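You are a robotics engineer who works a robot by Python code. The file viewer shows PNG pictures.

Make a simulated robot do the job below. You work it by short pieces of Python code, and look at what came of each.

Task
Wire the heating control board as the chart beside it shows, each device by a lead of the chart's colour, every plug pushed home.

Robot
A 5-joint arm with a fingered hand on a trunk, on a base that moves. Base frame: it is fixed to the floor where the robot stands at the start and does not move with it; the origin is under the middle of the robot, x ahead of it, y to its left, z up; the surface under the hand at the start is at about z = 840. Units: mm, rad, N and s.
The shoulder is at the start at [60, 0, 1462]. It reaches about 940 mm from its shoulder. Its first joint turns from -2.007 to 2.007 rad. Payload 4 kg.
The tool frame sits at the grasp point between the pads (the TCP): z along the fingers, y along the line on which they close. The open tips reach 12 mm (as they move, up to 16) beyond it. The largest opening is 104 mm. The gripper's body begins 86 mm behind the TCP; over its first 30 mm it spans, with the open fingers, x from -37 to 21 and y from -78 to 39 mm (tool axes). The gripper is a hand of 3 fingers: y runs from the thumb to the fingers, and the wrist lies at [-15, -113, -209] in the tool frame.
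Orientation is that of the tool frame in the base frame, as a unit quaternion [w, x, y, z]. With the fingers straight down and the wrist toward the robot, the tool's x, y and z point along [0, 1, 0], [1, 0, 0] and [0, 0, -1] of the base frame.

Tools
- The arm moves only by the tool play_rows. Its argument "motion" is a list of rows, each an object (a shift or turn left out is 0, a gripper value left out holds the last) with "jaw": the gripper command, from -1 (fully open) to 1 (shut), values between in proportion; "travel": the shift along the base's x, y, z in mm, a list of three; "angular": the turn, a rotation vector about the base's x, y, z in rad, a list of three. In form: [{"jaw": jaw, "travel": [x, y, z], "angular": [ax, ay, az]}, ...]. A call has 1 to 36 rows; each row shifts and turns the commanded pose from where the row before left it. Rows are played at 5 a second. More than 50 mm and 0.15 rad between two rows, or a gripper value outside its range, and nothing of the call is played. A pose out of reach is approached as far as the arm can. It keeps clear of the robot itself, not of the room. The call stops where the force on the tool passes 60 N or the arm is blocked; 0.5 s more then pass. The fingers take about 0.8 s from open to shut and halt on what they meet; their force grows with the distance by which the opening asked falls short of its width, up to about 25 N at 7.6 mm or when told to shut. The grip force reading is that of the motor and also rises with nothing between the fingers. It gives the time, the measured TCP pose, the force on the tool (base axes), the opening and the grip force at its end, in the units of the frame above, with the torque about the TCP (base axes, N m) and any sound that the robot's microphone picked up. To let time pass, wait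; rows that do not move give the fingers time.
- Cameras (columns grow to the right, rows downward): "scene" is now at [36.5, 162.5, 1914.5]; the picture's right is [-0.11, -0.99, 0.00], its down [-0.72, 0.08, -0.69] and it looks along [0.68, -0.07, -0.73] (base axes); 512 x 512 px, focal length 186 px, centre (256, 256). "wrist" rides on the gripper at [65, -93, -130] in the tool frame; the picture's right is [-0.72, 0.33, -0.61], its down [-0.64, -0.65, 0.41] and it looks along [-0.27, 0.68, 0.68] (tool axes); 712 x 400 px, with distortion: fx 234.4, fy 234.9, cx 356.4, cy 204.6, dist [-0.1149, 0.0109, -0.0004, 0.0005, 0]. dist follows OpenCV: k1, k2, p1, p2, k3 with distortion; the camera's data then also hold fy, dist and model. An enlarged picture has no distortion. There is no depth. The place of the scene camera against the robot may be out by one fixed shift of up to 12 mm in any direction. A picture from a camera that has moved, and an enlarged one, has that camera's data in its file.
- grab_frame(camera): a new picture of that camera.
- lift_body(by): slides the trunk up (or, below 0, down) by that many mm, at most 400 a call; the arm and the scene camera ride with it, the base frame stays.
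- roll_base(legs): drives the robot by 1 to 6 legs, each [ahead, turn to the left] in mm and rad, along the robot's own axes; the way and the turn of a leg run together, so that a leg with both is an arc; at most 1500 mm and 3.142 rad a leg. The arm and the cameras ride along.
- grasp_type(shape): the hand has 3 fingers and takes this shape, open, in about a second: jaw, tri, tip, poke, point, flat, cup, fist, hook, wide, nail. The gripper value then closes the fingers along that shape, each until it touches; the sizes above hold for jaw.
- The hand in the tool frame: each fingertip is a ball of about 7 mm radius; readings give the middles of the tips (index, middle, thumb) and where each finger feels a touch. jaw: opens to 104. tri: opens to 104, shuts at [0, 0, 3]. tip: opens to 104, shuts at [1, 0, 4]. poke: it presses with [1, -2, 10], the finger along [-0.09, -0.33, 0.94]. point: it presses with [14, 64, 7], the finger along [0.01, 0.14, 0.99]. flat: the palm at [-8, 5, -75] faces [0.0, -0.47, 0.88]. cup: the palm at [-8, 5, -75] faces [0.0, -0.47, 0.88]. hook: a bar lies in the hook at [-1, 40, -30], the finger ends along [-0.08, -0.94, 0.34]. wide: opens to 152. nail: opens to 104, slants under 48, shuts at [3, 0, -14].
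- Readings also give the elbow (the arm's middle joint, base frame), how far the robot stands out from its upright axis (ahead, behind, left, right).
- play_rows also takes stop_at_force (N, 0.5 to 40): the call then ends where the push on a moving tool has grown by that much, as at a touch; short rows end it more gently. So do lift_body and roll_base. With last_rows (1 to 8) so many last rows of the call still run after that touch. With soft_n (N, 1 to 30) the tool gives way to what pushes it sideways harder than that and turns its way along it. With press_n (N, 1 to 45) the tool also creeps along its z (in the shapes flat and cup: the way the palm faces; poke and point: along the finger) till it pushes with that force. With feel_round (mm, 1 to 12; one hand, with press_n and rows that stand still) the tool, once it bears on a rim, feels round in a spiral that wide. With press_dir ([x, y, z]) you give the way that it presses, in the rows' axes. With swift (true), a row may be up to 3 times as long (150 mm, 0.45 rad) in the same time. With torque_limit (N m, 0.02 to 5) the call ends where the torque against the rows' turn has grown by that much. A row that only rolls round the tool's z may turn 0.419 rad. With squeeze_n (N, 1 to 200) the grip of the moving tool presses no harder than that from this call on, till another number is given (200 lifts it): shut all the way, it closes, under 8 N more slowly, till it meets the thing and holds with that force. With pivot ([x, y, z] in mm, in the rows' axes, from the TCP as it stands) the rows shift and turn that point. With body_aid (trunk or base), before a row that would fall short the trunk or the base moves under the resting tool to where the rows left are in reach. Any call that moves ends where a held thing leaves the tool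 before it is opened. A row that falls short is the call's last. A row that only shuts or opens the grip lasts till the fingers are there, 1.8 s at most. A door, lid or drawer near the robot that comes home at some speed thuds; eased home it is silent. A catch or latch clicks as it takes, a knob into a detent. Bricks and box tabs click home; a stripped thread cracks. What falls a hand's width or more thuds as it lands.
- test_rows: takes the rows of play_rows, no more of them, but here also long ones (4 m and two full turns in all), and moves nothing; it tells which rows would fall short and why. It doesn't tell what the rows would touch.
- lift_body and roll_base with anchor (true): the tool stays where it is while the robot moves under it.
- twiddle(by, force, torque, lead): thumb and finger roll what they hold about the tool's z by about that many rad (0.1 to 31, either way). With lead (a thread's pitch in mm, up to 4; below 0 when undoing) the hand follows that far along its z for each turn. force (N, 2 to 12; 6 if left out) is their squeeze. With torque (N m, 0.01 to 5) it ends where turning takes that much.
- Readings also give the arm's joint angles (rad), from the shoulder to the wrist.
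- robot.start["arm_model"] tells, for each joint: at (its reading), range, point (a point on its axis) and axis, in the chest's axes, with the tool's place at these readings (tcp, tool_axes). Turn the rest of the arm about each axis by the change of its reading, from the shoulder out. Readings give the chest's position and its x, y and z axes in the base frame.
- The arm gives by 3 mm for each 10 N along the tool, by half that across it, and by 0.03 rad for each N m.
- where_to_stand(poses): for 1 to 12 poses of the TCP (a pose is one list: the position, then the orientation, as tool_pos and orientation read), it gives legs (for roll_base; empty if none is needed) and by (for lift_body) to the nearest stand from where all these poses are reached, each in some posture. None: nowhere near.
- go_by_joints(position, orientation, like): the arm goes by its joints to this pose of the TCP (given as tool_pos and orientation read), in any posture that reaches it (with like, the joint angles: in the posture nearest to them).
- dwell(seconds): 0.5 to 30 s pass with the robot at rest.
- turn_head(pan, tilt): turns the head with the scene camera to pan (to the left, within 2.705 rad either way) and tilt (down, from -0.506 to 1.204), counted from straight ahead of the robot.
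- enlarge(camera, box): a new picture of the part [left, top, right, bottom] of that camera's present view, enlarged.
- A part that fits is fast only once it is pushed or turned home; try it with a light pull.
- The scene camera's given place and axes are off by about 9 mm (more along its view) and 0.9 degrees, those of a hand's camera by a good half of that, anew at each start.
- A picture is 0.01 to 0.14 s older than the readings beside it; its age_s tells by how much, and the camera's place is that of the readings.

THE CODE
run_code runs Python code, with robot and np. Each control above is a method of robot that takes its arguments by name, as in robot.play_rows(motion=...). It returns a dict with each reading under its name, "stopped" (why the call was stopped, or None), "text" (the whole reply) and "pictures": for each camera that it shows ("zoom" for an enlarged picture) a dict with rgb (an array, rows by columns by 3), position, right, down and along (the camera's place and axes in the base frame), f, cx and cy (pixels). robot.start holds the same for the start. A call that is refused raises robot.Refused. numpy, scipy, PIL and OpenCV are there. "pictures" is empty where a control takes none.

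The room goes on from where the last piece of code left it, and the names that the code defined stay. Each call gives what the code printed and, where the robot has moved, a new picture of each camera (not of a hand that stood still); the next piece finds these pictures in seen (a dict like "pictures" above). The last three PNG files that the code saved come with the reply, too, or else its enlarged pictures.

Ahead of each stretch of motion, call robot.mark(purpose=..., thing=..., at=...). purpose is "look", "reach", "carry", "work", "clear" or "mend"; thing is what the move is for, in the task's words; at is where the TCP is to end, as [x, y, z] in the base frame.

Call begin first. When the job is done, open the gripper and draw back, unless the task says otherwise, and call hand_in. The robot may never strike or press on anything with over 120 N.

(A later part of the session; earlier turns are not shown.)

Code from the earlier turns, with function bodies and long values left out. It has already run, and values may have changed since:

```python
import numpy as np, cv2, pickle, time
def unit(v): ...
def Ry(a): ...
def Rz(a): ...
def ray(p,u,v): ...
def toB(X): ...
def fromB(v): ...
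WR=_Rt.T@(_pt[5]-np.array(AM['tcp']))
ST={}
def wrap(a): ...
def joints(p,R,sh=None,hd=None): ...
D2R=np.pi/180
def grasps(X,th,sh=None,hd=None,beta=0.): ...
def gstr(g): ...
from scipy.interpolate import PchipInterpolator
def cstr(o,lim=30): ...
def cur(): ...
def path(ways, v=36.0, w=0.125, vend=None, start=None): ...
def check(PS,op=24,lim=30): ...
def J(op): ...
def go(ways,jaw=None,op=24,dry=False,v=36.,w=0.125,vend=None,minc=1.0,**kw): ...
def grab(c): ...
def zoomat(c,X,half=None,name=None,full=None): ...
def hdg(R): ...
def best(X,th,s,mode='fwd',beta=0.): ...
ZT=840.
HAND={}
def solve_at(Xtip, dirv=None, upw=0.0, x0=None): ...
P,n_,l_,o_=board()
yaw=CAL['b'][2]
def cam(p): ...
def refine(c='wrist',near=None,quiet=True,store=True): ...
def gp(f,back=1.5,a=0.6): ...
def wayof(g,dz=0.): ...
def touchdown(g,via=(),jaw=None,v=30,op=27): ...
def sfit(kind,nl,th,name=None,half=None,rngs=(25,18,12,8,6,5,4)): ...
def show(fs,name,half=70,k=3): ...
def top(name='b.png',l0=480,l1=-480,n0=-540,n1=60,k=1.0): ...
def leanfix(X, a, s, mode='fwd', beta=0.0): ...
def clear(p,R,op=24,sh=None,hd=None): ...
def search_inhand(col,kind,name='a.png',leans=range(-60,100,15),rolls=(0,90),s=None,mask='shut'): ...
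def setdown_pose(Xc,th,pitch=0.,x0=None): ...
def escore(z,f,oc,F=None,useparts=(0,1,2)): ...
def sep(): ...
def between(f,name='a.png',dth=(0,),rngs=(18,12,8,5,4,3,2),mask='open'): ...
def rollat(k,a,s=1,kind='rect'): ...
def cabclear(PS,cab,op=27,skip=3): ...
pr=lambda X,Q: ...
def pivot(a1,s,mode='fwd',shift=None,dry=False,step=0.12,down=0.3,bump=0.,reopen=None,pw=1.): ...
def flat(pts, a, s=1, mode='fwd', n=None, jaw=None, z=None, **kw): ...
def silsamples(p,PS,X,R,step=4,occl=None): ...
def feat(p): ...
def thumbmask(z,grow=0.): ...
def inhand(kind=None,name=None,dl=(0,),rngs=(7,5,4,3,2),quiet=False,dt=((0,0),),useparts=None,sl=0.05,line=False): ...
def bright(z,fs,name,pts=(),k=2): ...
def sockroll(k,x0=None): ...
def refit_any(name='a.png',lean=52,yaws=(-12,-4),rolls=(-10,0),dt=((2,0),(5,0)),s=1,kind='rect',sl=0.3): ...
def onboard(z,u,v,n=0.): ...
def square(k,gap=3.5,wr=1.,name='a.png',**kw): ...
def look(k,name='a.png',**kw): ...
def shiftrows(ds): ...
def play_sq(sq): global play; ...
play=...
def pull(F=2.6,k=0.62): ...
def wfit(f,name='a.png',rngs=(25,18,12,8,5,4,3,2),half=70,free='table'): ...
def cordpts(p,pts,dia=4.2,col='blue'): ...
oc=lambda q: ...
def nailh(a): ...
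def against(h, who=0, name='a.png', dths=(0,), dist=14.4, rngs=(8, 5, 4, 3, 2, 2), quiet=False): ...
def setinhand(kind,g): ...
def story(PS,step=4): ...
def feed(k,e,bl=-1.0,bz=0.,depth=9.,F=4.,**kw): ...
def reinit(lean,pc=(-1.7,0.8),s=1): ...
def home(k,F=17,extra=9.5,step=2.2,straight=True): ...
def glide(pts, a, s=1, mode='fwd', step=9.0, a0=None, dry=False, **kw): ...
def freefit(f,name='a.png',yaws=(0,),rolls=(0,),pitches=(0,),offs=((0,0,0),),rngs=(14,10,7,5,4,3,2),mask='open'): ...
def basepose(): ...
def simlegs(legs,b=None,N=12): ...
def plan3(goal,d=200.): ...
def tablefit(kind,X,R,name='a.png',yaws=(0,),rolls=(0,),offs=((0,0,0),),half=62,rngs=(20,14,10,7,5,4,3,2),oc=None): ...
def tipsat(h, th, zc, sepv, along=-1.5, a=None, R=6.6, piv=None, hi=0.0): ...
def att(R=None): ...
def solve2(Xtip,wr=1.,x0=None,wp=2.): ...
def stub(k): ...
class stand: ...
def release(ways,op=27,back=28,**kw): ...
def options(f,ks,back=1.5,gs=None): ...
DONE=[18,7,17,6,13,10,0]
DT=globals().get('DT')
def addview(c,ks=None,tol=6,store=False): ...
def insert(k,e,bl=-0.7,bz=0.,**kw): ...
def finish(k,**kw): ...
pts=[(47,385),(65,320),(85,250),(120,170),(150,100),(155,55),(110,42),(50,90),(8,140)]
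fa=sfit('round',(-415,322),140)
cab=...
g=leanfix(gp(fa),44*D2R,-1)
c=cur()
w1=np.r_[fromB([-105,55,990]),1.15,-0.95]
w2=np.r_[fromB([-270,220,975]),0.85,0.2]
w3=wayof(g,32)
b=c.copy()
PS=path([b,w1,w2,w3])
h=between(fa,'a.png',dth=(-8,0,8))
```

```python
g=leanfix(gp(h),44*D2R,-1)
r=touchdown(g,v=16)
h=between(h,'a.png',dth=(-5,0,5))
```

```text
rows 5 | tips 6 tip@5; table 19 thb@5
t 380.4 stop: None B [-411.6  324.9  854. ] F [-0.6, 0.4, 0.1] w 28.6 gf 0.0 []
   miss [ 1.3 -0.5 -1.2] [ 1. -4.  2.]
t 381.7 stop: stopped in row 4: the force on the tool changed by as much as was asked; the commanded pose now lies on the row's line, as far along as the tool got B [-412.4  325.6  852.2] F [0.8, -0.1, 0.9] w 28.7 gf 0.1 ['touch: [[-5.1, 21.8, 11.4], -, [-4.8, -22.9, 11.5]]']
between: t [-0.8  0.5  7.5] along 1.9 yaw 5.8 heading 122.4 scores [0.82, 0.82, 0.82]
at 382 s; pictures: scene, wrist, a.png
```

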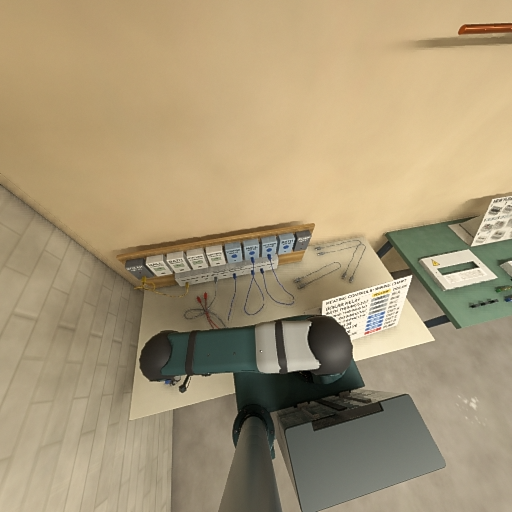

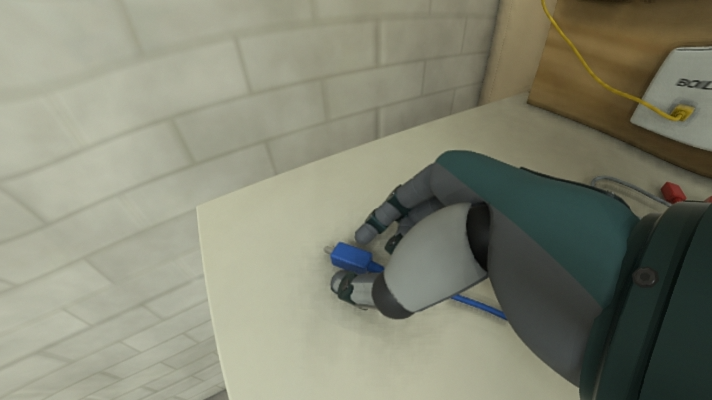

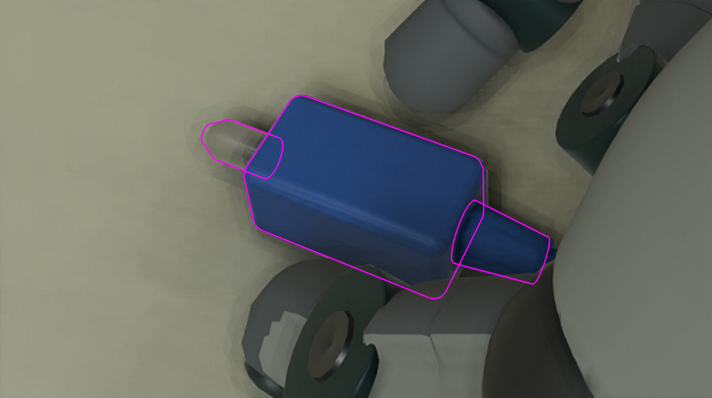

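```python
r=play([{'jaw':1.0},{}],squeeze_n=200)
HAND['kind']='round';reinit(44,pc=(-1.5,2),s=-1);inhand(name='a.png',dt=DT,dl=(-6,0,6));print(ST['r']['fingertips'])
x,R=solve_at(P[8]-n_*7);xm=x.copy();xm[:3]-=n_*40;print(np.round(x[3:],2),cstr(clear(x[:3],R,14)))
c=cur()
W=[c+[0,0,45,0.08,0],np.r_[fromB([-405,215,950]),1.15,0.95],np.r_[fromB([-372,90,985]),1.65,1.0],np.r_[fromB([-290,-45,1010]),1.7,1.2],np.r_[fromB([-175,-215,1075]),1.35,1.5],xm,x]
PS=go(W,op=14,dry=True,v=34);print(cabclear(PS,cab,14),cabclear(PS,stub(7),14));story(PS,3)
```

```text
t 383.4 stop: None B [-412.3  325.7  852.1] F [-0.3, 0.3, 1.0] w 10.1 gf 10.8 ['mean force: [-0.29, -0.23, 1.25]', 'touch: [[1.2, 7.4, 4.2], -, [0.9, -8.4, 3.1]]']
inhand t [ 0.1 -1.1  3.9] pinch at [0.6 0.7] lean 46.1 yaw 0.9 roll -0.4 off line -0.6 3.1 sep 23.7 scores [0.8, 0.05, 0.8, 0.8, 0.8, 0.8, 0.5, 0.8, 0.79, 0.24, 0.8, 0.47, 0.8, 0.8, 0.23]
[[0.6, 10.6, 4.2], [-8.8, -3.8, -54.6], [1.5, -13.1, 3.5]]
[0.91 1.72] dev 23 tip; joint 16 [ 0.32  0.85  2.4  -0.78  1.72]
rows 34 | dev 23 tip@34; tips 18 tip@1; joint -12 [ 0.13  0.52  2.68 -0.19  1.44]@25; trunk 22 fore@12
(np.float64(108.6), 'idx', 18) (np.float64(66.4), 'tip', 34)
[-412.  325.  852.] hd 127 pitch -2 roll -1
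[-411.  309.  917.] hd 128 pitch -10 roll 7
[-405.  214.  950.] hd 132 pitch -24 roll 23
[-389.  141.  973.] hd 135 pitch -34 roll 43
[-355.   55.  992.] hd 124 pitch -38 roll 53
[-317.   -5. 1002.] hd 104 pitch -39 roll 54
[-282.  -58. 1014.] hd 82 pitch -40 roll 54
[-249. -112. 1036.] hd 59 pitch -38 roll 50
[-212. -168. 1063.] hd 35 pitch -32 roll 43
[-162. -229. 1074.] hd 14 pitch -22 roll 37
[-110. -280. 1055.] hd 0 pitch -5 roll 33
[ -45. -298. 1048.] hd -1 pitch 0 roll 33
at 383 s; pictures: scene, wrist, a.png
```

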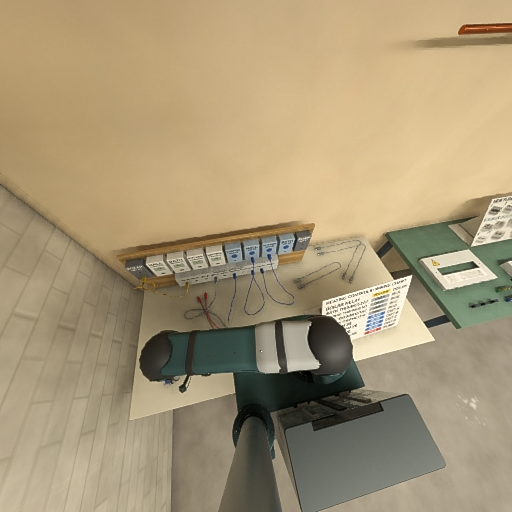

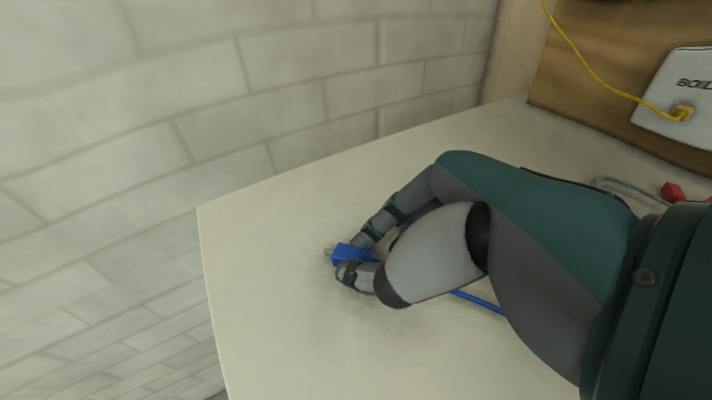

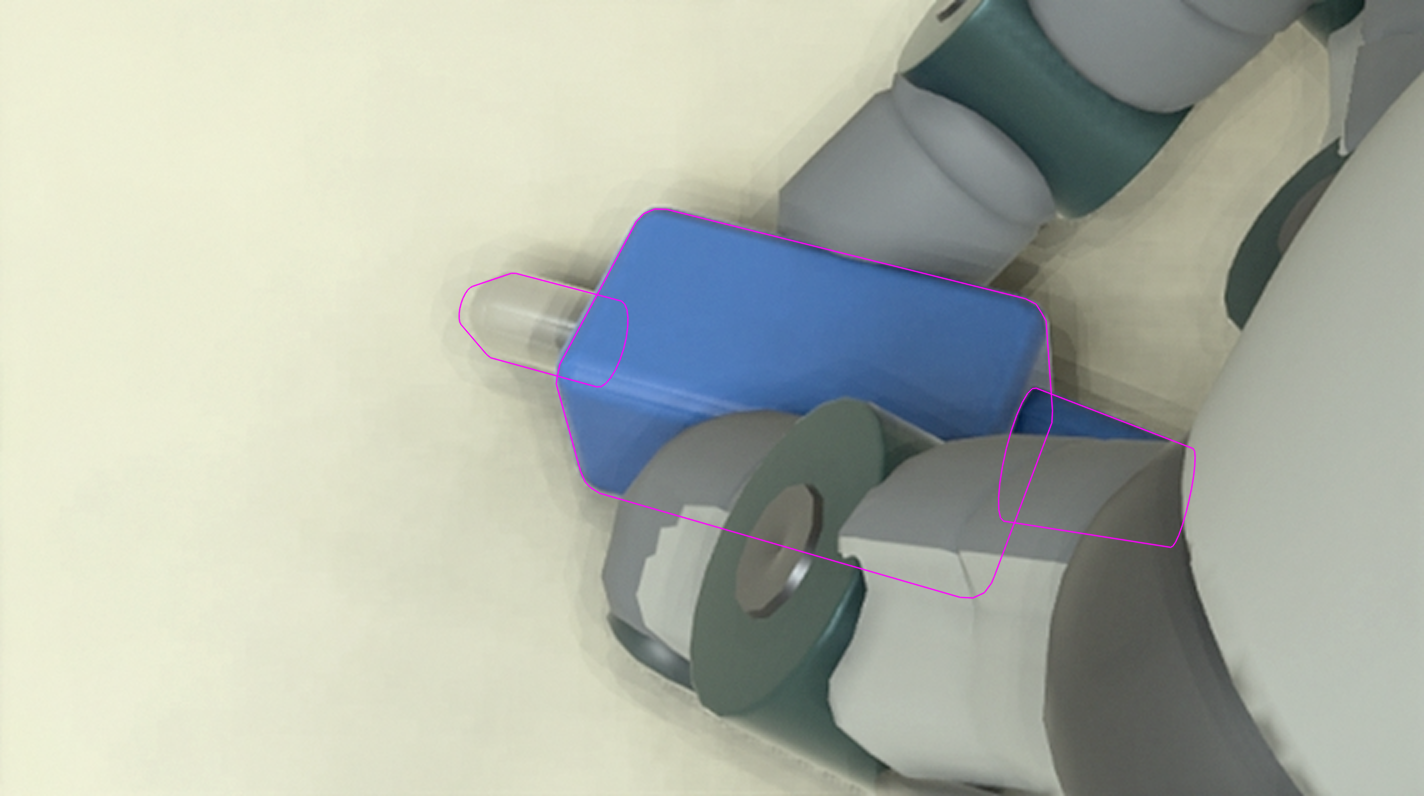

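```python
W=[c+[0,0,45,0.08,0],np.r_[fromB([-410,225,975]),1.15,0.95],np.r_[fromB([-378,90,1000]),1.72,1.0],np.r_[fromB([-280,-55,1005]),1.85,1.15],np.r_[fromB([-140,-215,1045]),1.4,1.45],xm,x]
PS=go(W,op=14,dry=True,v=34);print(cabclear(PS,cab,14),cabclear(PS,stub(7),14));story(PS,3)
print([round(joints(*q)[0][2],2) for q in PS])
```

```text
rows 35 | dev 23 tip@35; tips 18 tip@1; joint 0 [ 0.33  0.79  2.56 -0.77  1.66]@31
(np.float64(88.2), 'idx', 20) (np.float64(53.3), 'tip', 29)
[-412.  325.  852.] hd 127 pitch -2 roll -1
[-412.  313.  923.] hd 128 pitch -9 roll 6
[-410.  228.  974.] hd 133 pitch -23 roll 22
[-398.  155.  992.] hd 137 pitch -34 roll 42
[-368.   68. 1001.] hd 133 pitch -40 roll 59
[-324.    2. 1003.] hd 115 pitch -42 roll 64
[-282.  -53. 1005.] hd 95 pitch -43 roll 65
[-237. -106. 1015.] hd 70 pitch -43 roll 60
[-188. -161. 1032.] hd 44 pitch -38 roll 49
[-138. -218. 1045.] hd 22 pitch -27 roll 39
[-109. -265. 1047.] hd 6 pitch -12 roll 34
[ -63. -297. 1048.] hd -1 pitch 0 roll 33
[np.float64(1.73), np.float64(1.78), np.float64(1.86), np.float64(1.97), np.float64(2.08), np.float64(2.16), np.float64(2.21), np.float64(2.24), np.float64(2.24), np.float64(2.24), np.float64(2.24), np.float64(2.26), np.float64(2.3), np.float64(2.33), np.float64(2.36), np.float64(2.37), np.float64(2.38), np.float64(2.39), np.float64(2.39), np.float64(2.4), np.float64(2.41), np.float64(2.43), np.float64(2.44), np.float64(2.46), np.float64(2.48), np.float64(2.49), np.float64(2.5), np.float64(2.51), np.float64(2.52), np.float64(2.54), np.float64(2.56), np.float64(2.56), np.float64(2.54), np.float64(2.48), np.float64(2.43), np.float64(2.4)]
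at 383 s; pictures: none, as the robot has not moved
```

```python
xm=x.copy();xm[:3]-=n_*28
robot.mark(purpose='carry',thing='blue plug to the bath valve',at=[float(v) for v in x[:3]])
r=go(W[:4],op=14,v=34)
inhand(name=None)
refine('scene');im=top('b.png',l0=400,l1=-380,n0=-520,n1=60,k=1.5)
```

```text
rows 20 | tips 17 tip@1; joint 17 [-0.51  0.81  2.4   0.21  1.14]@19; trunk 29 thb@14
t 388.1 stop: None B [-280.7  -53.2 1004.7] F [-0.5, 0.1, 0.1] w 11.7 gf 10.6 ['touch: [[1.9, 5.9, 3.3], -, [1.6, -8.6, 3.1]]']
   miss [-1.2  1.6  0.9] [-3. -1. -2.]
inhand t [-0.5 -0.5  5.6] pinch at [-0.4  3.1] lean 43.9 yaw 2.3 roll 1.1 off line -0.5 -2.3 sep 24.8 scores [0.79]
scene refined by [1, 2, 3, 4, 9, 11, 12, 14] [-0.1 -0.  -0.2] [0.3 0.  0.1] res 0.12
at 389 s; pictures: scene, wrist, b.png
```

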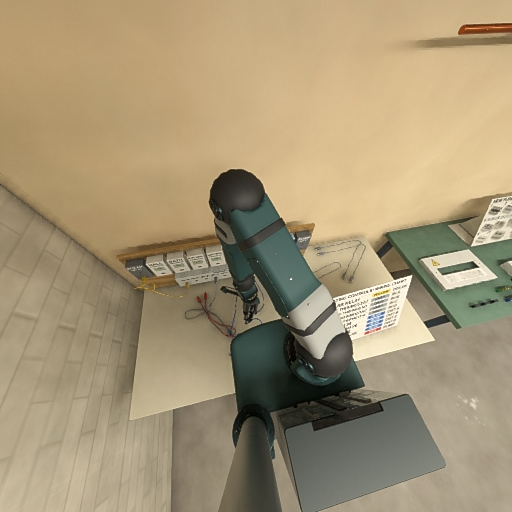

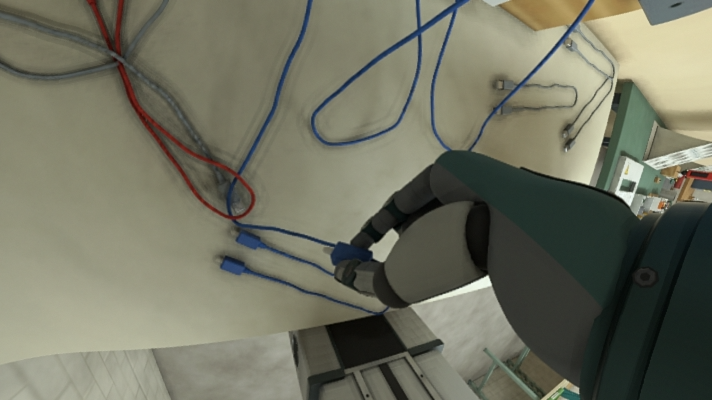

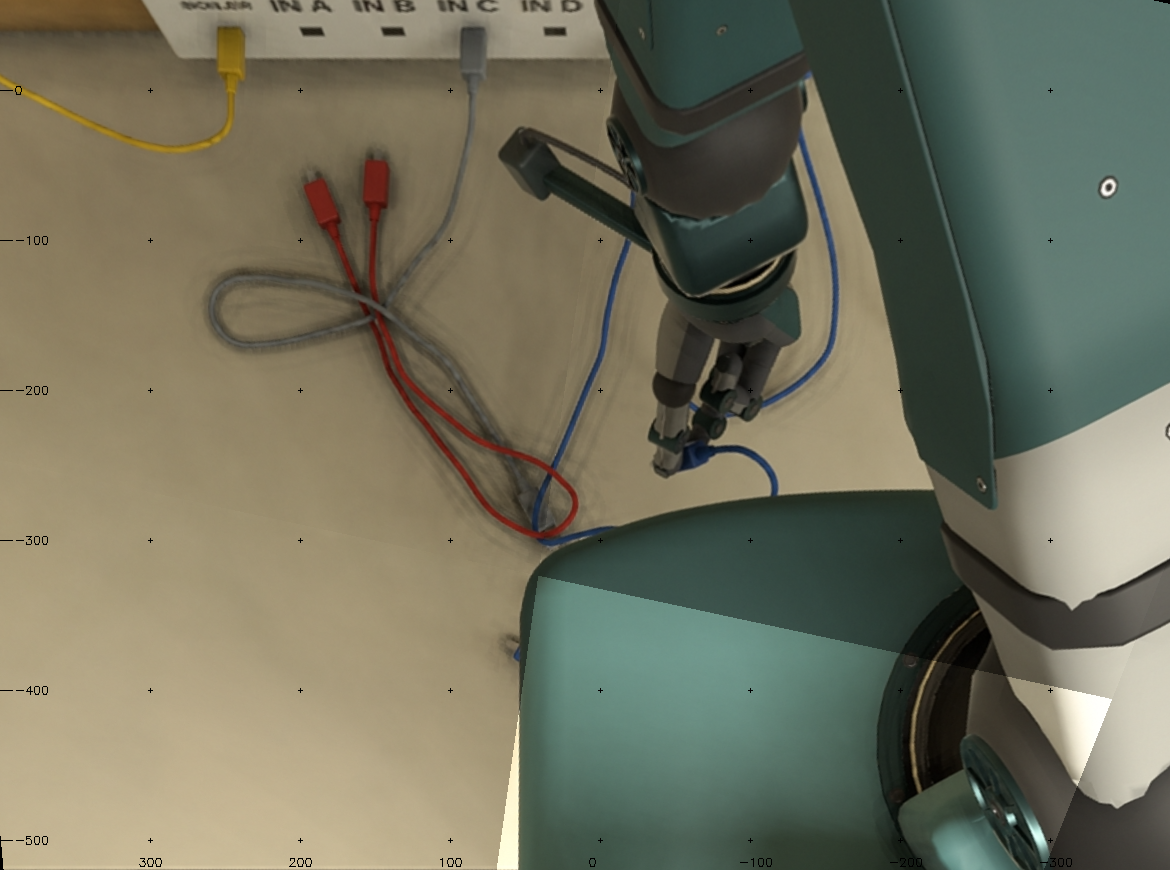

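```python
inhand(dt=DT,dl=(-4,0,4))
x,R=solve_at(P[8]-n_*7,x0=x);xm=x.copy();xm[:3]-=n_*28
r=go([W[4],xm,x],op=14,v=32,vend=3)
e=look(8,dt=DT,dl=(-5,0,5))
refine('scene');im=top('b.png',l0=400,l1=-380,n0=-520,n1=60,k=1.2)
```

```text
inhand t [ 0.3 -2.2  3.2] pinch at [0.7 0.8] lean 43.0 yaw 1.8 roll -1.3 off line -0.0 0.1 sep 24.8 scores [0.74, 0.47, 0.77, 0.74, 0.75, 0.75, 0.51, 0.75, 0.75, 0.77, 0.75, 0.49, 0.7, 0.75, 0.76]
rows 18 | dev 22 tip@18; joint 3 [ 0.31  0.75  2.53 -0.62  1.59]@13
t 392.4 stop: None B [ -33.  -297.9 1045.5] F [-0.3, 0.5, 0.2] w 10.9 gf 11.2 ['touch: [[0.8, 7.2, 4.0], -, [2.3, -7.6, 3.7]]']
   miss [ 0.1 -1.1 -1.4] [ 3. -3. -9.]
wrist refined by [8, 9, 19] [1.1 0.4 0.7] [-0.3 -0.   1.3] res 0.08
inhand t [ 1.9 -1.   4.7] pinch at [-0.7  0.3] lean 43.7 yaw 2.7 roll 4.0 off line -2.2 1.3 sep 23.2 scores [0.91, 0.91, 0.63, 0.91, 0.91, 0.91, 0.91, 0.62, 0.91, 0.91, 0.92, 0.91, 0.54, 0.91, 0.91]
tip-socket n,l,z [-4.78 -2.49 -2.26] | yaw,pitch,roll [-1.  -0.8 35.8]
scene refined by [1, 2, 3, 4, 5, 8, 11, 12, 14, 16, 19] [-0.1  0.   0.1] [0.1 0.  0.2] res 0.08
at 393 s; pictures: scene, wrist, a.png, b.png
```

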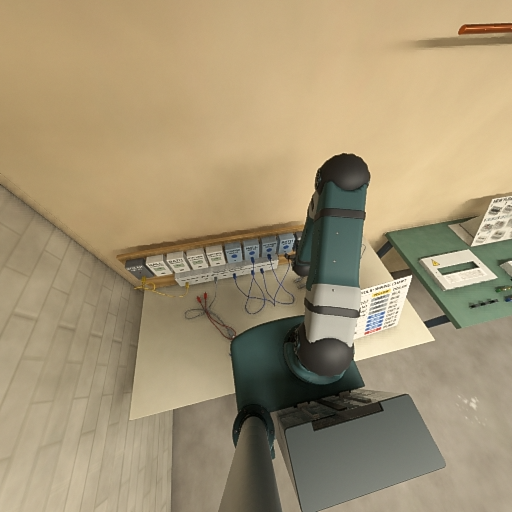

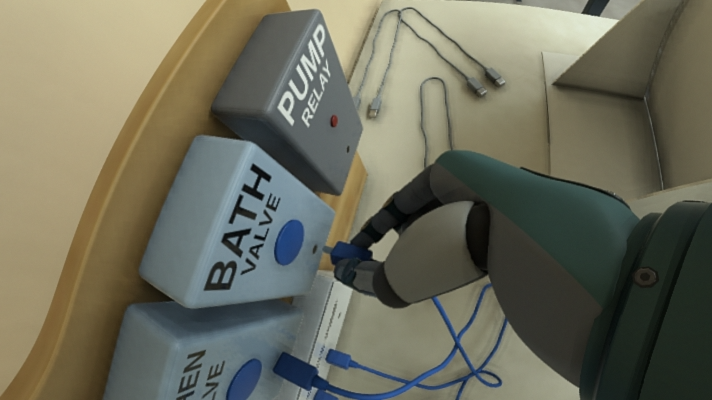

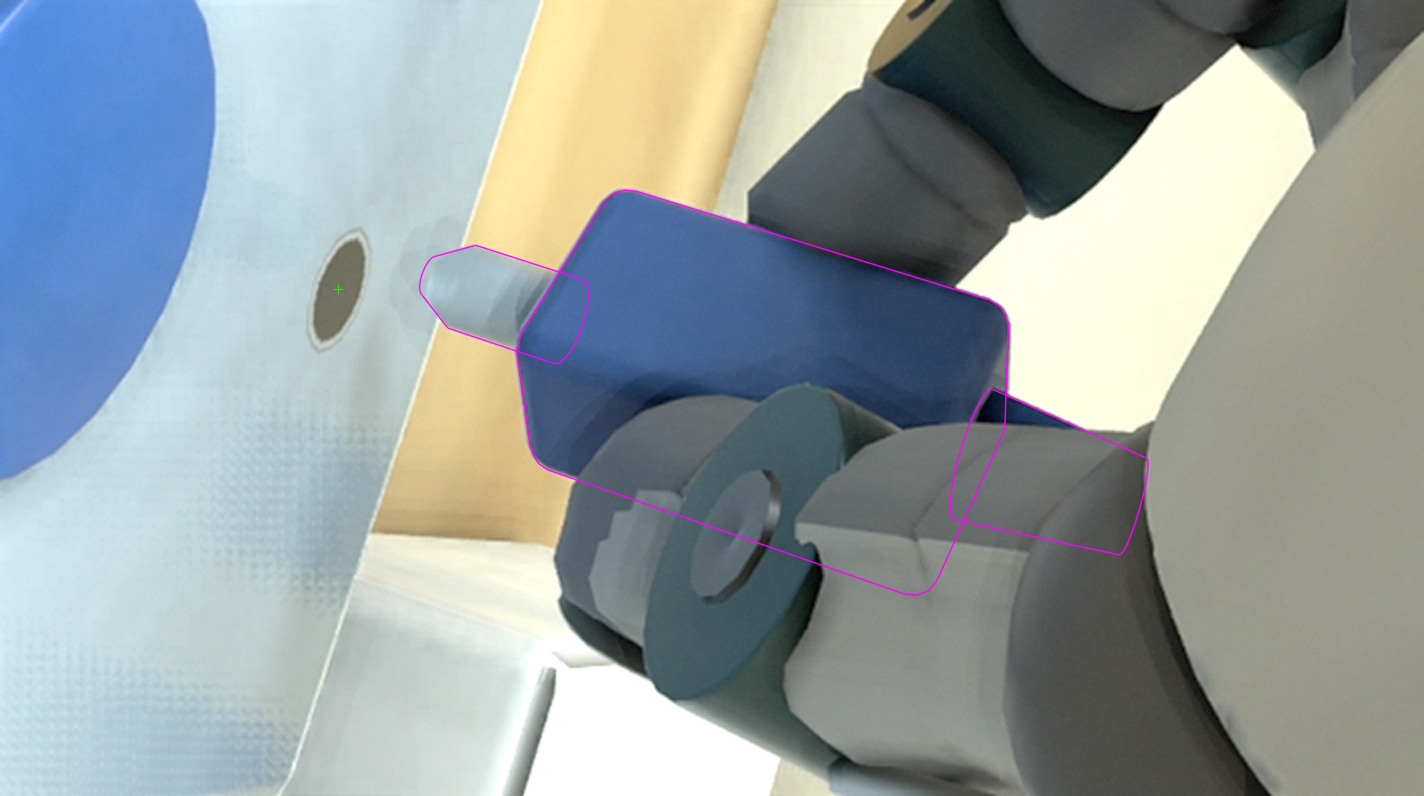

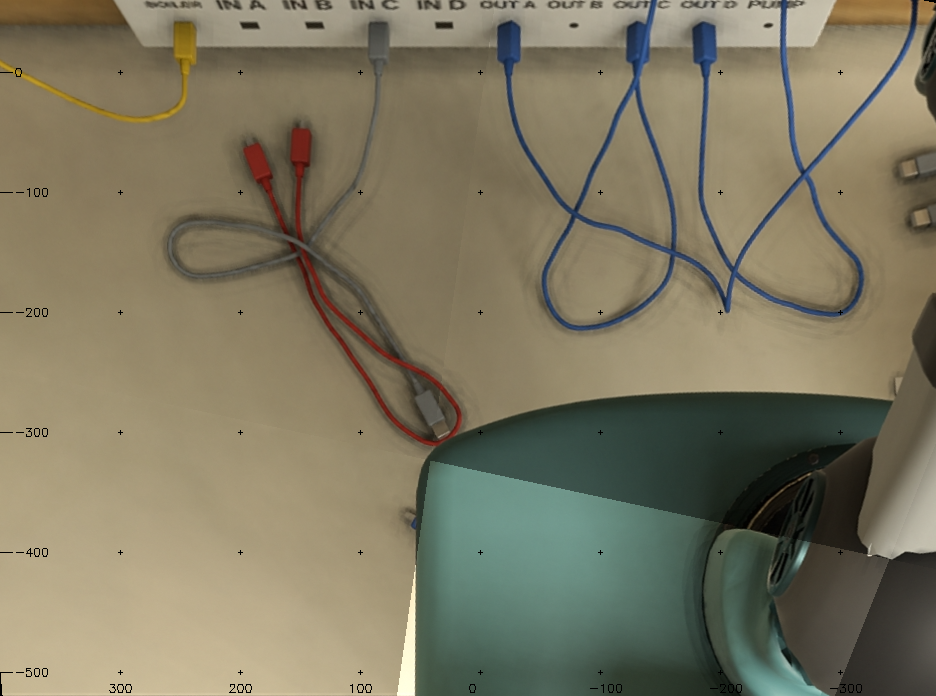

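```python
e=insert(8,e,bl=0.,bz=0.3,dt=DT)
```

```text
t 394.1 stop: None B [ -24.5 -294.7 1047.4] F [-4.0, -0.1, 0.4] w 10.7 gf 20.5 ['touch: [[1.1, 6.7, 3.8], -, [1.3, -7.8, 2.8]]']
wrist refined by [9, 19] [-0.3  0.4  0. ] [0.  0.6 0.6] res 0.06
inhand t [ 0.9 -1.1  3.5] pinch at [0.8 0.1] lean 43.6 yaw 3.7 roll 2.7 off line -3.2 2.5 sep 23.2 scores [0.8, 0.52, 0.8, 0.8, 0.8]
tip-socket n,l,z [2.   0.19 1.65] | yaw,pitch,roll [-0.9 -1.5 34.4]
NOT ENTERED
at 394 s; pictures: scene, wrist, a.png
```

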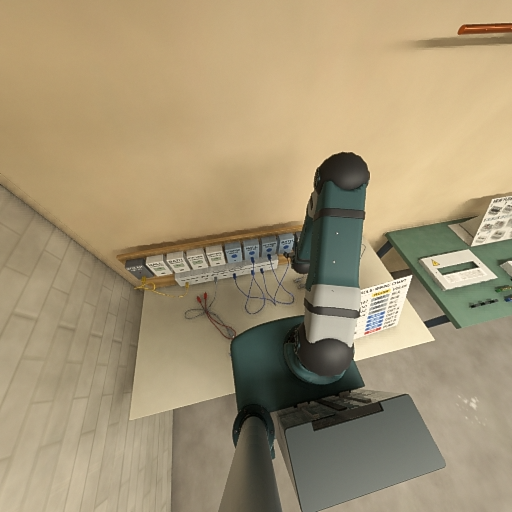

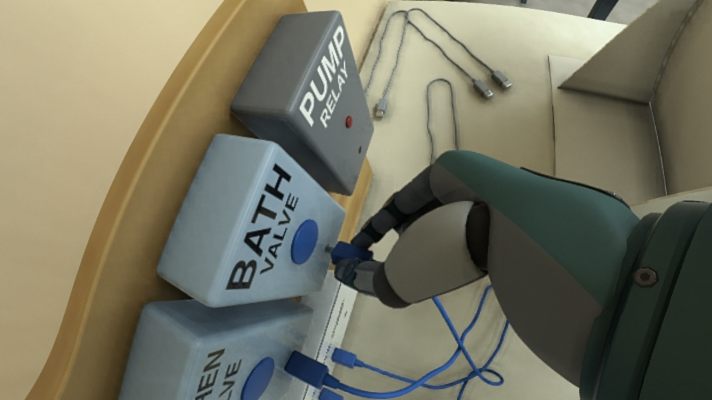

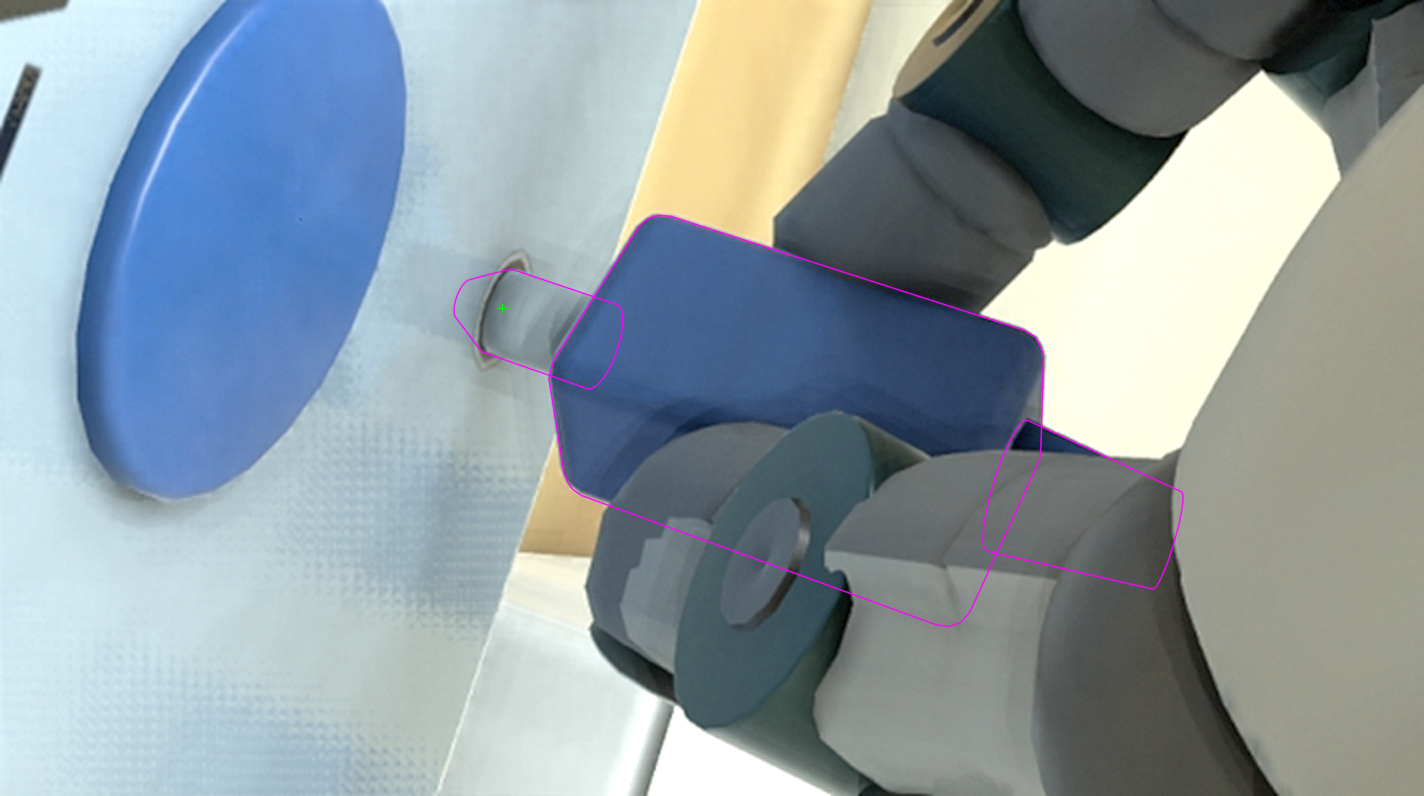

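```python
e=finish(8,dt=DT)
```

```text
t 395.7 stop: None B [ -16.7 -296.2 1048.6] F [-13.2, -3.0, -0.6] w 9.9 gf 25.3 ['touch: [[0.8, 7.0, 3.6], -, [-0.4, -8.3, 3.0]]', 'heard: snap']
wrist refined by [9, 19] [ 0.1 -1.  -0. ] [-0.9 -0.6  0.4] res 0.02
inhand t [ 0.3 -0.7  2.4] pinch at [ 1.2 -1.3] lean 42.4 yaw 1.2 roll -1.3 off line -4.8 1.5 sep 22.3 scores [0.66, 0.4, 0.54, 0.66, 0.66]
tip-socket n,l,z [9.14 0.27 2.12] | yaw,pitch,roll [ 1.   0.4 30.6]
t 397.1 stop: None B [ -19.1 -296.2 1048.5] F [0.2, -0.4, -0.4] w 9.6 gf 11.8 ['mean force: [-0.31, -0.62, -0.22]', 'touch: [[1.9, 7.1, 4.1], -, [2.0, -8.2, 2.7]]']
wrist refined by [9, 19] [-0.   0.3 -1.2] [-0.6  0.   1.8] res 0.07
inhand t [ 1.  -1.3  4.1] pinch at [0.2 0.6] lean 41.6 yaw 2.1 roll 0.1 off line -2.8 5.8 sep 23.6 scores [0.74, 0.74, 0.45, 0.74, 0.74]
tip-socket n,l,z [9.2  0.15 2.16] | yaw,pitch,roll [-0.2  1.  31.8]
SNAPPED
at 397 s; pictures: scene, wrist, a.png
```

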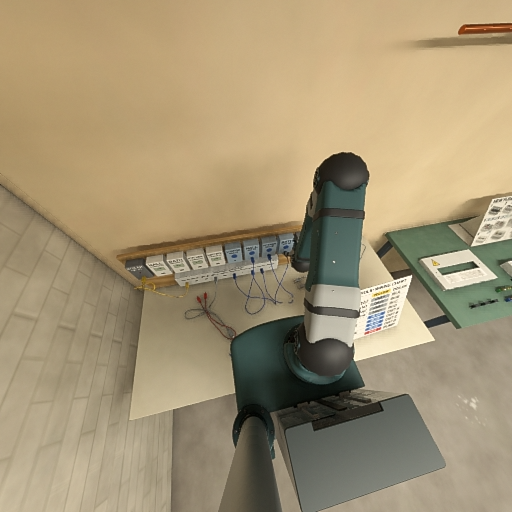

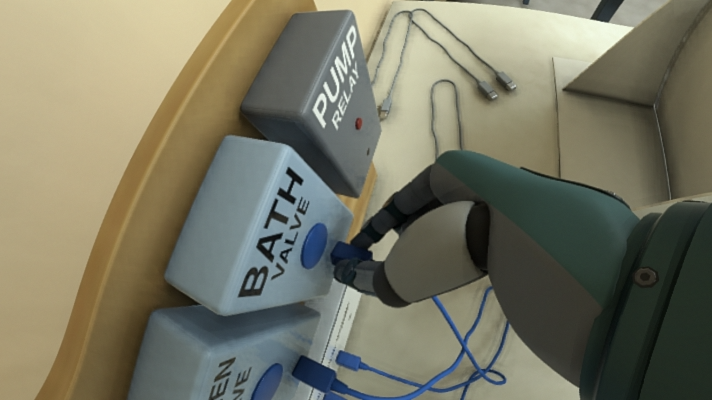

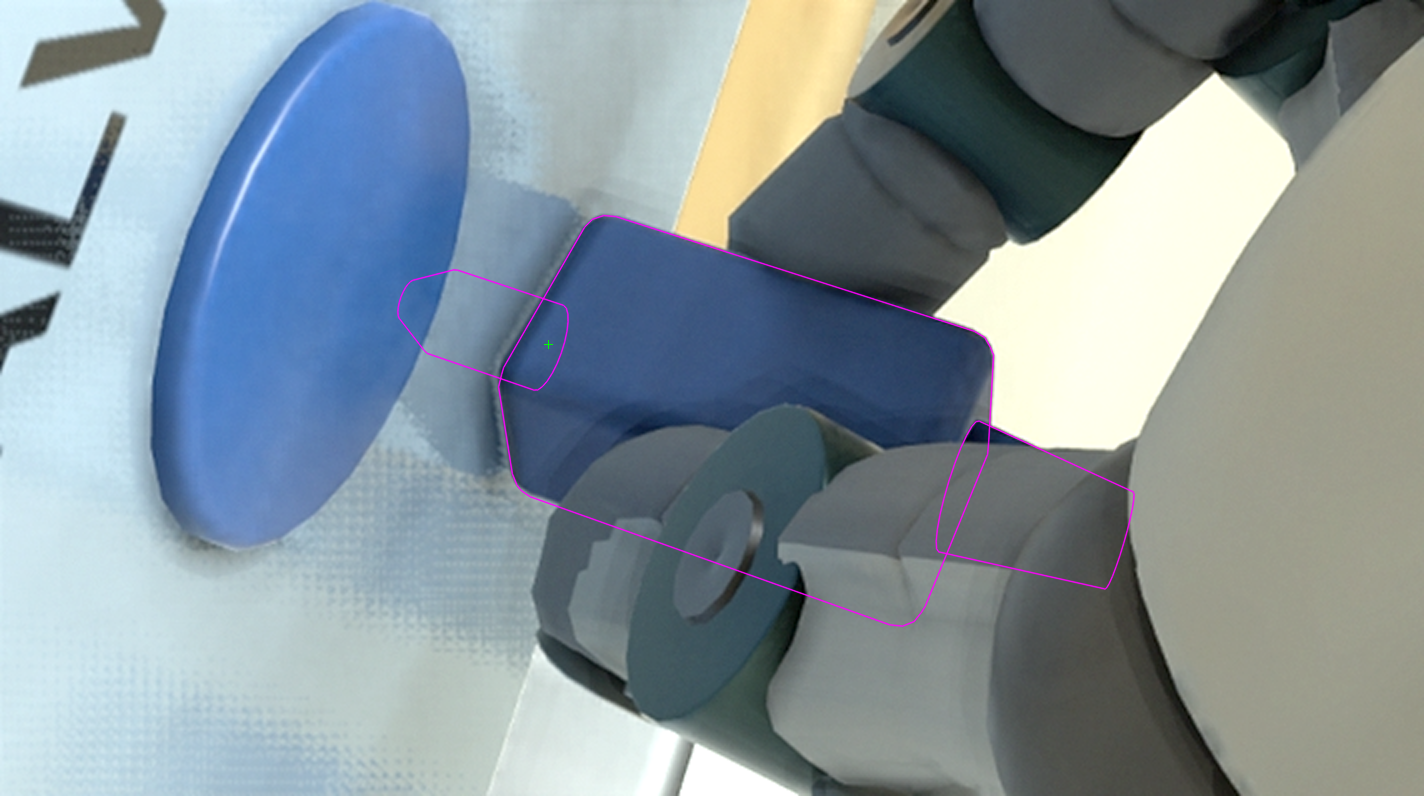

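```python
r=play(shiftrows([-n_*1.8,-n_*3.6])+[{},{}]);e=look(8,name=None)
DONE.append(8)
im=top('b.png',l0=280,l1=-20,n0=-400,n1=-20,k=3)
fx=sfit('rect',(-280,43),-159);f1=sfit('round',(-75,187),25);f2=sfit('round',(-60,148),0);show([fx,f1,f2],'a.png')
```

```text
t 398.2 stop: None B [ -18.7 -295.8 1047.5] F [4.4, 0.6, -0.2] w 9.5 gf 24.8 ['mean force: [4.85, 1.07, -0.7]', 'touch: [[1.4, 7.7, 4.2], -, [1.9, -8.1, 3.0]]']
wrist refined by [9, 19] [-0.3  0.6  0.6] [0.3 0.8 1.4] res 0.06
inhand t [ 2.  -1.6  4.1] pinch at [-0.5  0.8] lean 43.1 yaw 2.5 roll 1.0 off line -0.5 5.1 sep 22.3 scores [0.7]
tip-socket n,l,z [9.16 0.08 1.93] | yaw,pitch,roll [-0.2 -0.3 32.8]
rect [-282.    41.1] heading -151.5 good 0.93
round [-77.1 184.3] heading 21.8 good 0.86
round [-63.8 149. ] heading -3.5 good 0.83
at 398 s; pictures: scene, wrist, b.png, a.png
```

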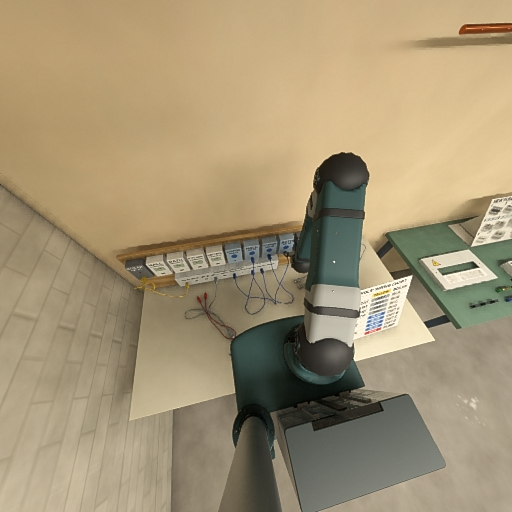

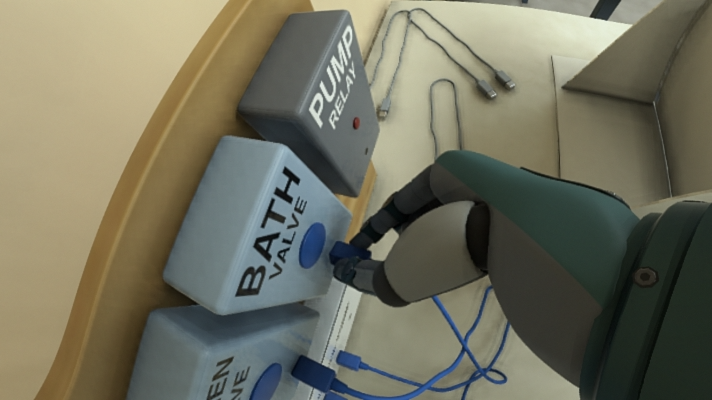

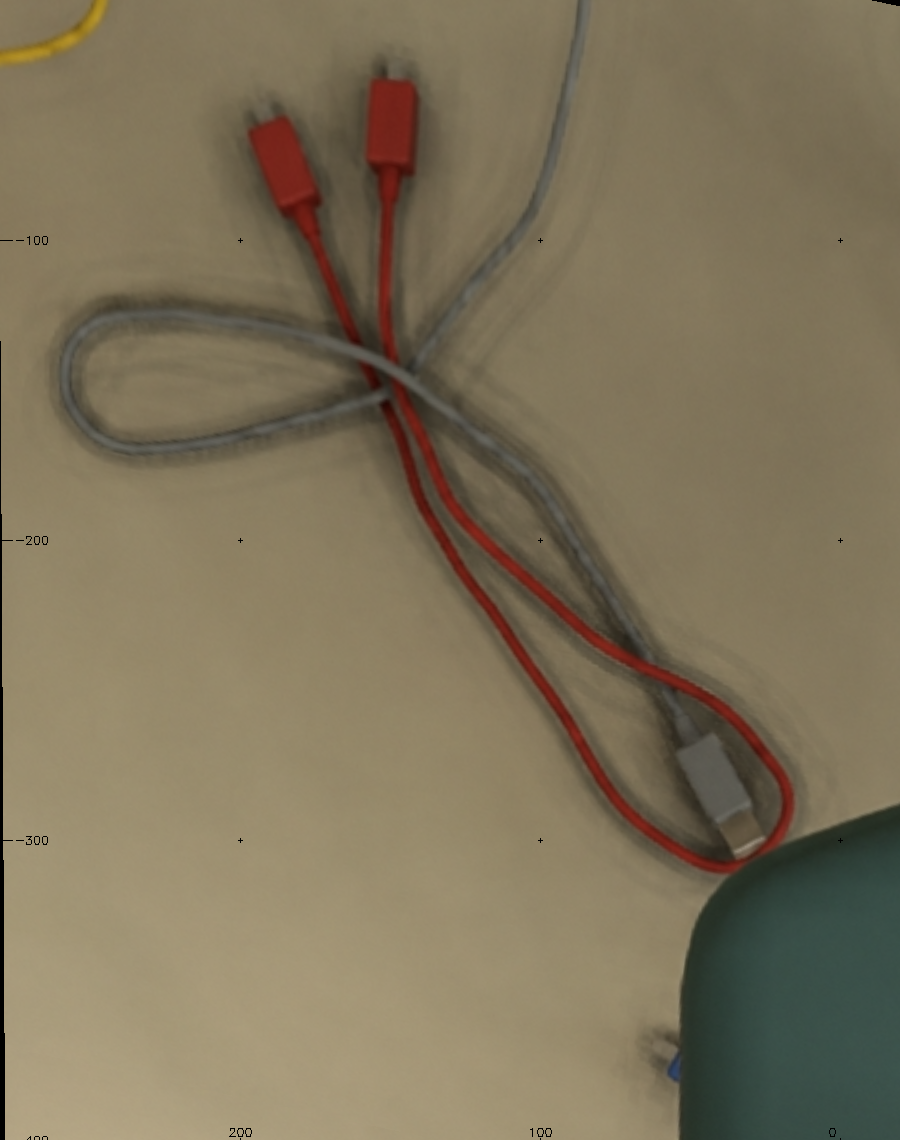

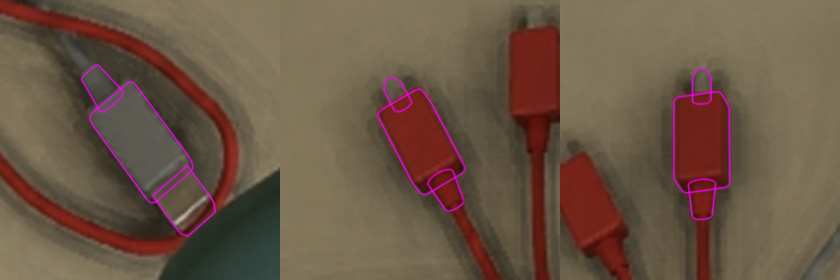

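```python
print('need',best(P[1]-n_*16,yaw,1)['a']/D2R)
Xc=fromB([-275,82,ZT+9])
for a in (35,42,48):
    g=leanfix(Xc,a*D2R,1,'rev');print(gstr(g),'hd %.0f'%np.degrees(wrap(g['th']-yaw)),np.round([g['phi'],g['rho']],2),cstr(clear(g['p'],g['R'],16)),np.round(toB(g['p']+g['R']@WR)),np.round(toB(g['p']+g['R']@[65,-93,-130])))
options(fx,[],gs=[leanfix(gp(fx),40*D2R,1,'rev')])
g=leanfix(Xc,44*D2R,1,'rev');c=cur();print(c)
w1=np.r_[fromB([-105,-235,1100]),1.35,1.8];w2=np.r_[fromB([-215,-70,1030]),2.05,2.0];w3=wayof(g,50)
b=c.copy();b[:3]+=-ST['R'][:,2]*28
PS=path([b,w1,w2,w3]);check(PS,27);print(cabclear(PS,cab,skip=0),cabclear(PS,stub(7),skip=0),cabclear(PS,stub(13)),cabclear(PS,stub(15)))
```

```text
need 40.18264528600283
(L rev a=35 m=0.72) hd 180 [2.43 2.28] tips 1 tip; table 14 idx [-165.  195. 1032.] [-145.  175.  921.]
(L rev a=42 m=0.72) hd -177 [2.51 2.16] tips 1 tip; table 13 idx [-151.  203. 1018.] [-143.  183.  905.]
(L rev a=48 m=0.59) hd -174 [2.58 2.07] tips 1 tip; table 11 idx [-139.  210. 1003.] [-142.  189.  890.]
(L rev a=40 m=0.81) hd 179 pick: tips 3 tip; table 15 idx phi,rho [2.48 2.19]
[ 903.94 -255.17 1048.59    0.93    1.66]
rows 20 | dev 17 tip@1; joint 4 [ 0.28  0.54  2.52 -0.31  1.74]@4
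(np.float64(88.1), 'idx', 14) (np.float64(61.0), 'tip', 0) (np.float64(104.8), 'cam', 17) (np.float64(143.0), 'idx', 18)
at 398 s; pictures: none, as the robot has not moved
```

```python
robot.mark(purpose='reach',thing='red cord lying round the grey plug',at=[float(x) for x in g['p']])
r=release([w1,w2,wayof(g,40)],op=22,vend=4)
z=zoomat('wrist',fromB([-280,50,846]),half=110,name='a.png')
```

```text
rows 21 | dev 17 tip@1; joint 4 [ 0.28  0.54  2.52 -0.32  1.74]@4
t 404.6 stop: None B [-276.1   81.4  892.5] F [0.0, -0.4, -0.2] w 23.3 gf 0.1 []
   miss [-3.3 -1.6  0.6]
at 405 s; pictures: scene, wrist, a.png
```

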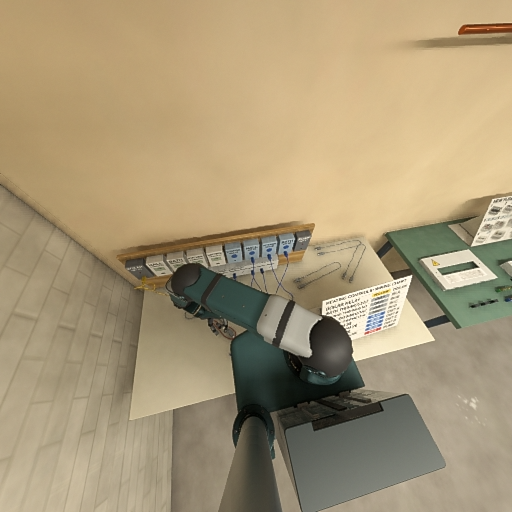

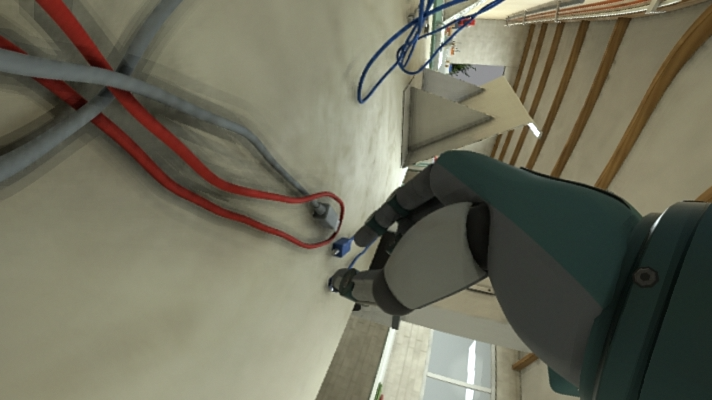

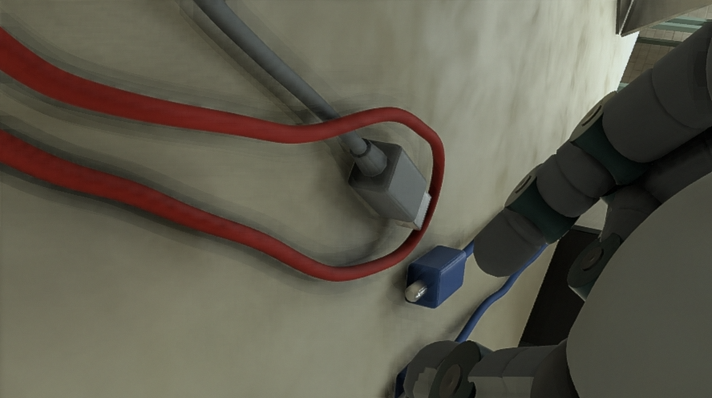

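```python
refine('wrist')
z=zoomat('wrist',fromB([-280,50,846]),half=110)
cs_=cam(grab('scene'))[0]
uv=np.array([(470,530),(560,610),(620,655),(700,690),(760,745),(788,800),(770,845),(725,868),(670,850),(620,805),(570,720),(500,620),(420,500)],float)
tp=np.c_[-20-uv[:,1]/3,280-uv[:,0]/3]
f_=PchipInterpolator(range(len(tp)),tp);TP=fromB(np.c_[f_(np.linspace(0,len(tp)-1,400)),np.full(400,ZT+2)])
def tri(p,u,v,TP,cs_,zmax=880):
    o,d=ray(p,u,v);bb=None
    for T in TP:
        d2=unit(T-cs_);A=np.c_[d,-d2];s=np.linalg.lstsq(A,cs_-o,rcond=None)[0];er=np.linalg.norm(o+d*s[0]-cs_-d2*s[1]);X=o+d*s[0]
        if 836<X[2]<zmax and (bb is None or er<bb[0]): bb=(er,X)
    return bb
for u,v in [(200,118),(300,133),(350,122),(395,114),(425,132),(439,165),(430,210),(405,255),(370,270),(330,273),(280,250),(200,220),(100,183)]:
    bb=tri(z,u,v,TP,cs_,862);print((u,v),None if bb is None else (round(bb[0],1),np.round(toB(bb[1]),1)))
hx=wfit(fx,'a.png',half=40)
```

```text
wrist no sockets
(200, 118) (np.float64(0.0), array([-219.5,   99. ,  847.2]))
(300, 133) (np.float64(0.0), array([-237. ,   78.1,  851.4]))
(350, 122) (np.float64(0.2), array([-245.9,   60.6,  852.6]))
(395, 114) (np.float64(0.0), array([-265.9,   29. ,  846.6]))
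(425, 132) (np.float64(0.1), array([-276.6,   21.7,  851.8]))
(439, 165) (np.float64(0.2), array([-293.2,   17.2,  852.9]))
(430, 210) (np.float64(0.1), array([-306.1,   25.5,  851.8]))
(405, 255) (np.float64(0.2), array([-309.9,   43.5,  850.6]))
(370, 270) (np.float64(0.1), array([-303.7,   57.4,  846.3]))
(330, 273) (np.float64(0.1), array([-287.4,   74.3,  845.8]))
(280, 250) (np.float64(0.0), array([-270.6,   84. ,  840.9]))
(200, 220) (np.float64(0.8), array([-248.3,   98.8,  836.5]))
(100, 183) (np.float64(0.5), array([-224.2,  115.5,  836.8]))
[-284.8   38.3  846.4] heading -152.4 good 0.63
at 405 s; pictures: a.png
```

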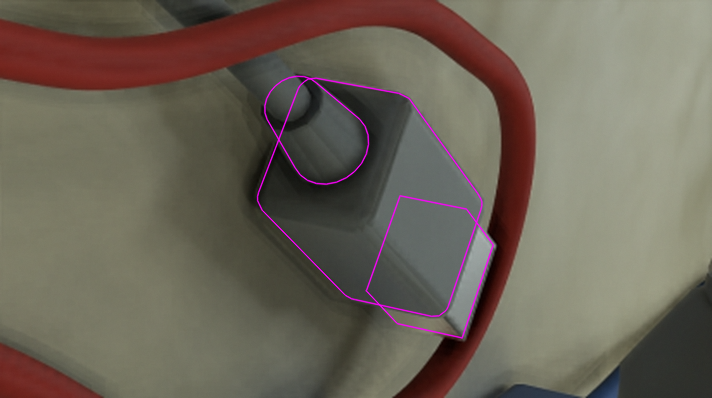

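```python
g=leanfix(fromB([-288,73,ZT+10.5]),42*D2R,1,'rev')
r=touchdown(g,jaw=J(18),v=18,op=18)
z=zoomat('wrist',ST['p'],half=80,name='a.png');print(ST['r']['fingertips'])
```

```text
rows 5 | tips 5 tip@5; table 17 idx@5
t 406.0 stop: None B [-285.2   74.6  854.6] F [0.5, -0.2, 0.1] w 19.4 gf 0.0 ['touch: [[5.0, 26.2, -2.9], -, -]']
   miss [ 0.   1.2 -1.2] [-1.  3. -1.]
t 407.0 stop: stopped in row 2: the force on the tool changed by as much as was asked; the commanded pose now lies on the row's line, as far along as the tool got B [-284.7   73.   853.7] F [-0.6, -0.4, 0.0] w 20.4 gf 0.1 []
[[-0.2, 15.5, 2.7], [-8.7, -3.8, -46.6], [0.6, -17.0, 2.7]]
at 407 s; pictures: scene, wrist, a.png
```

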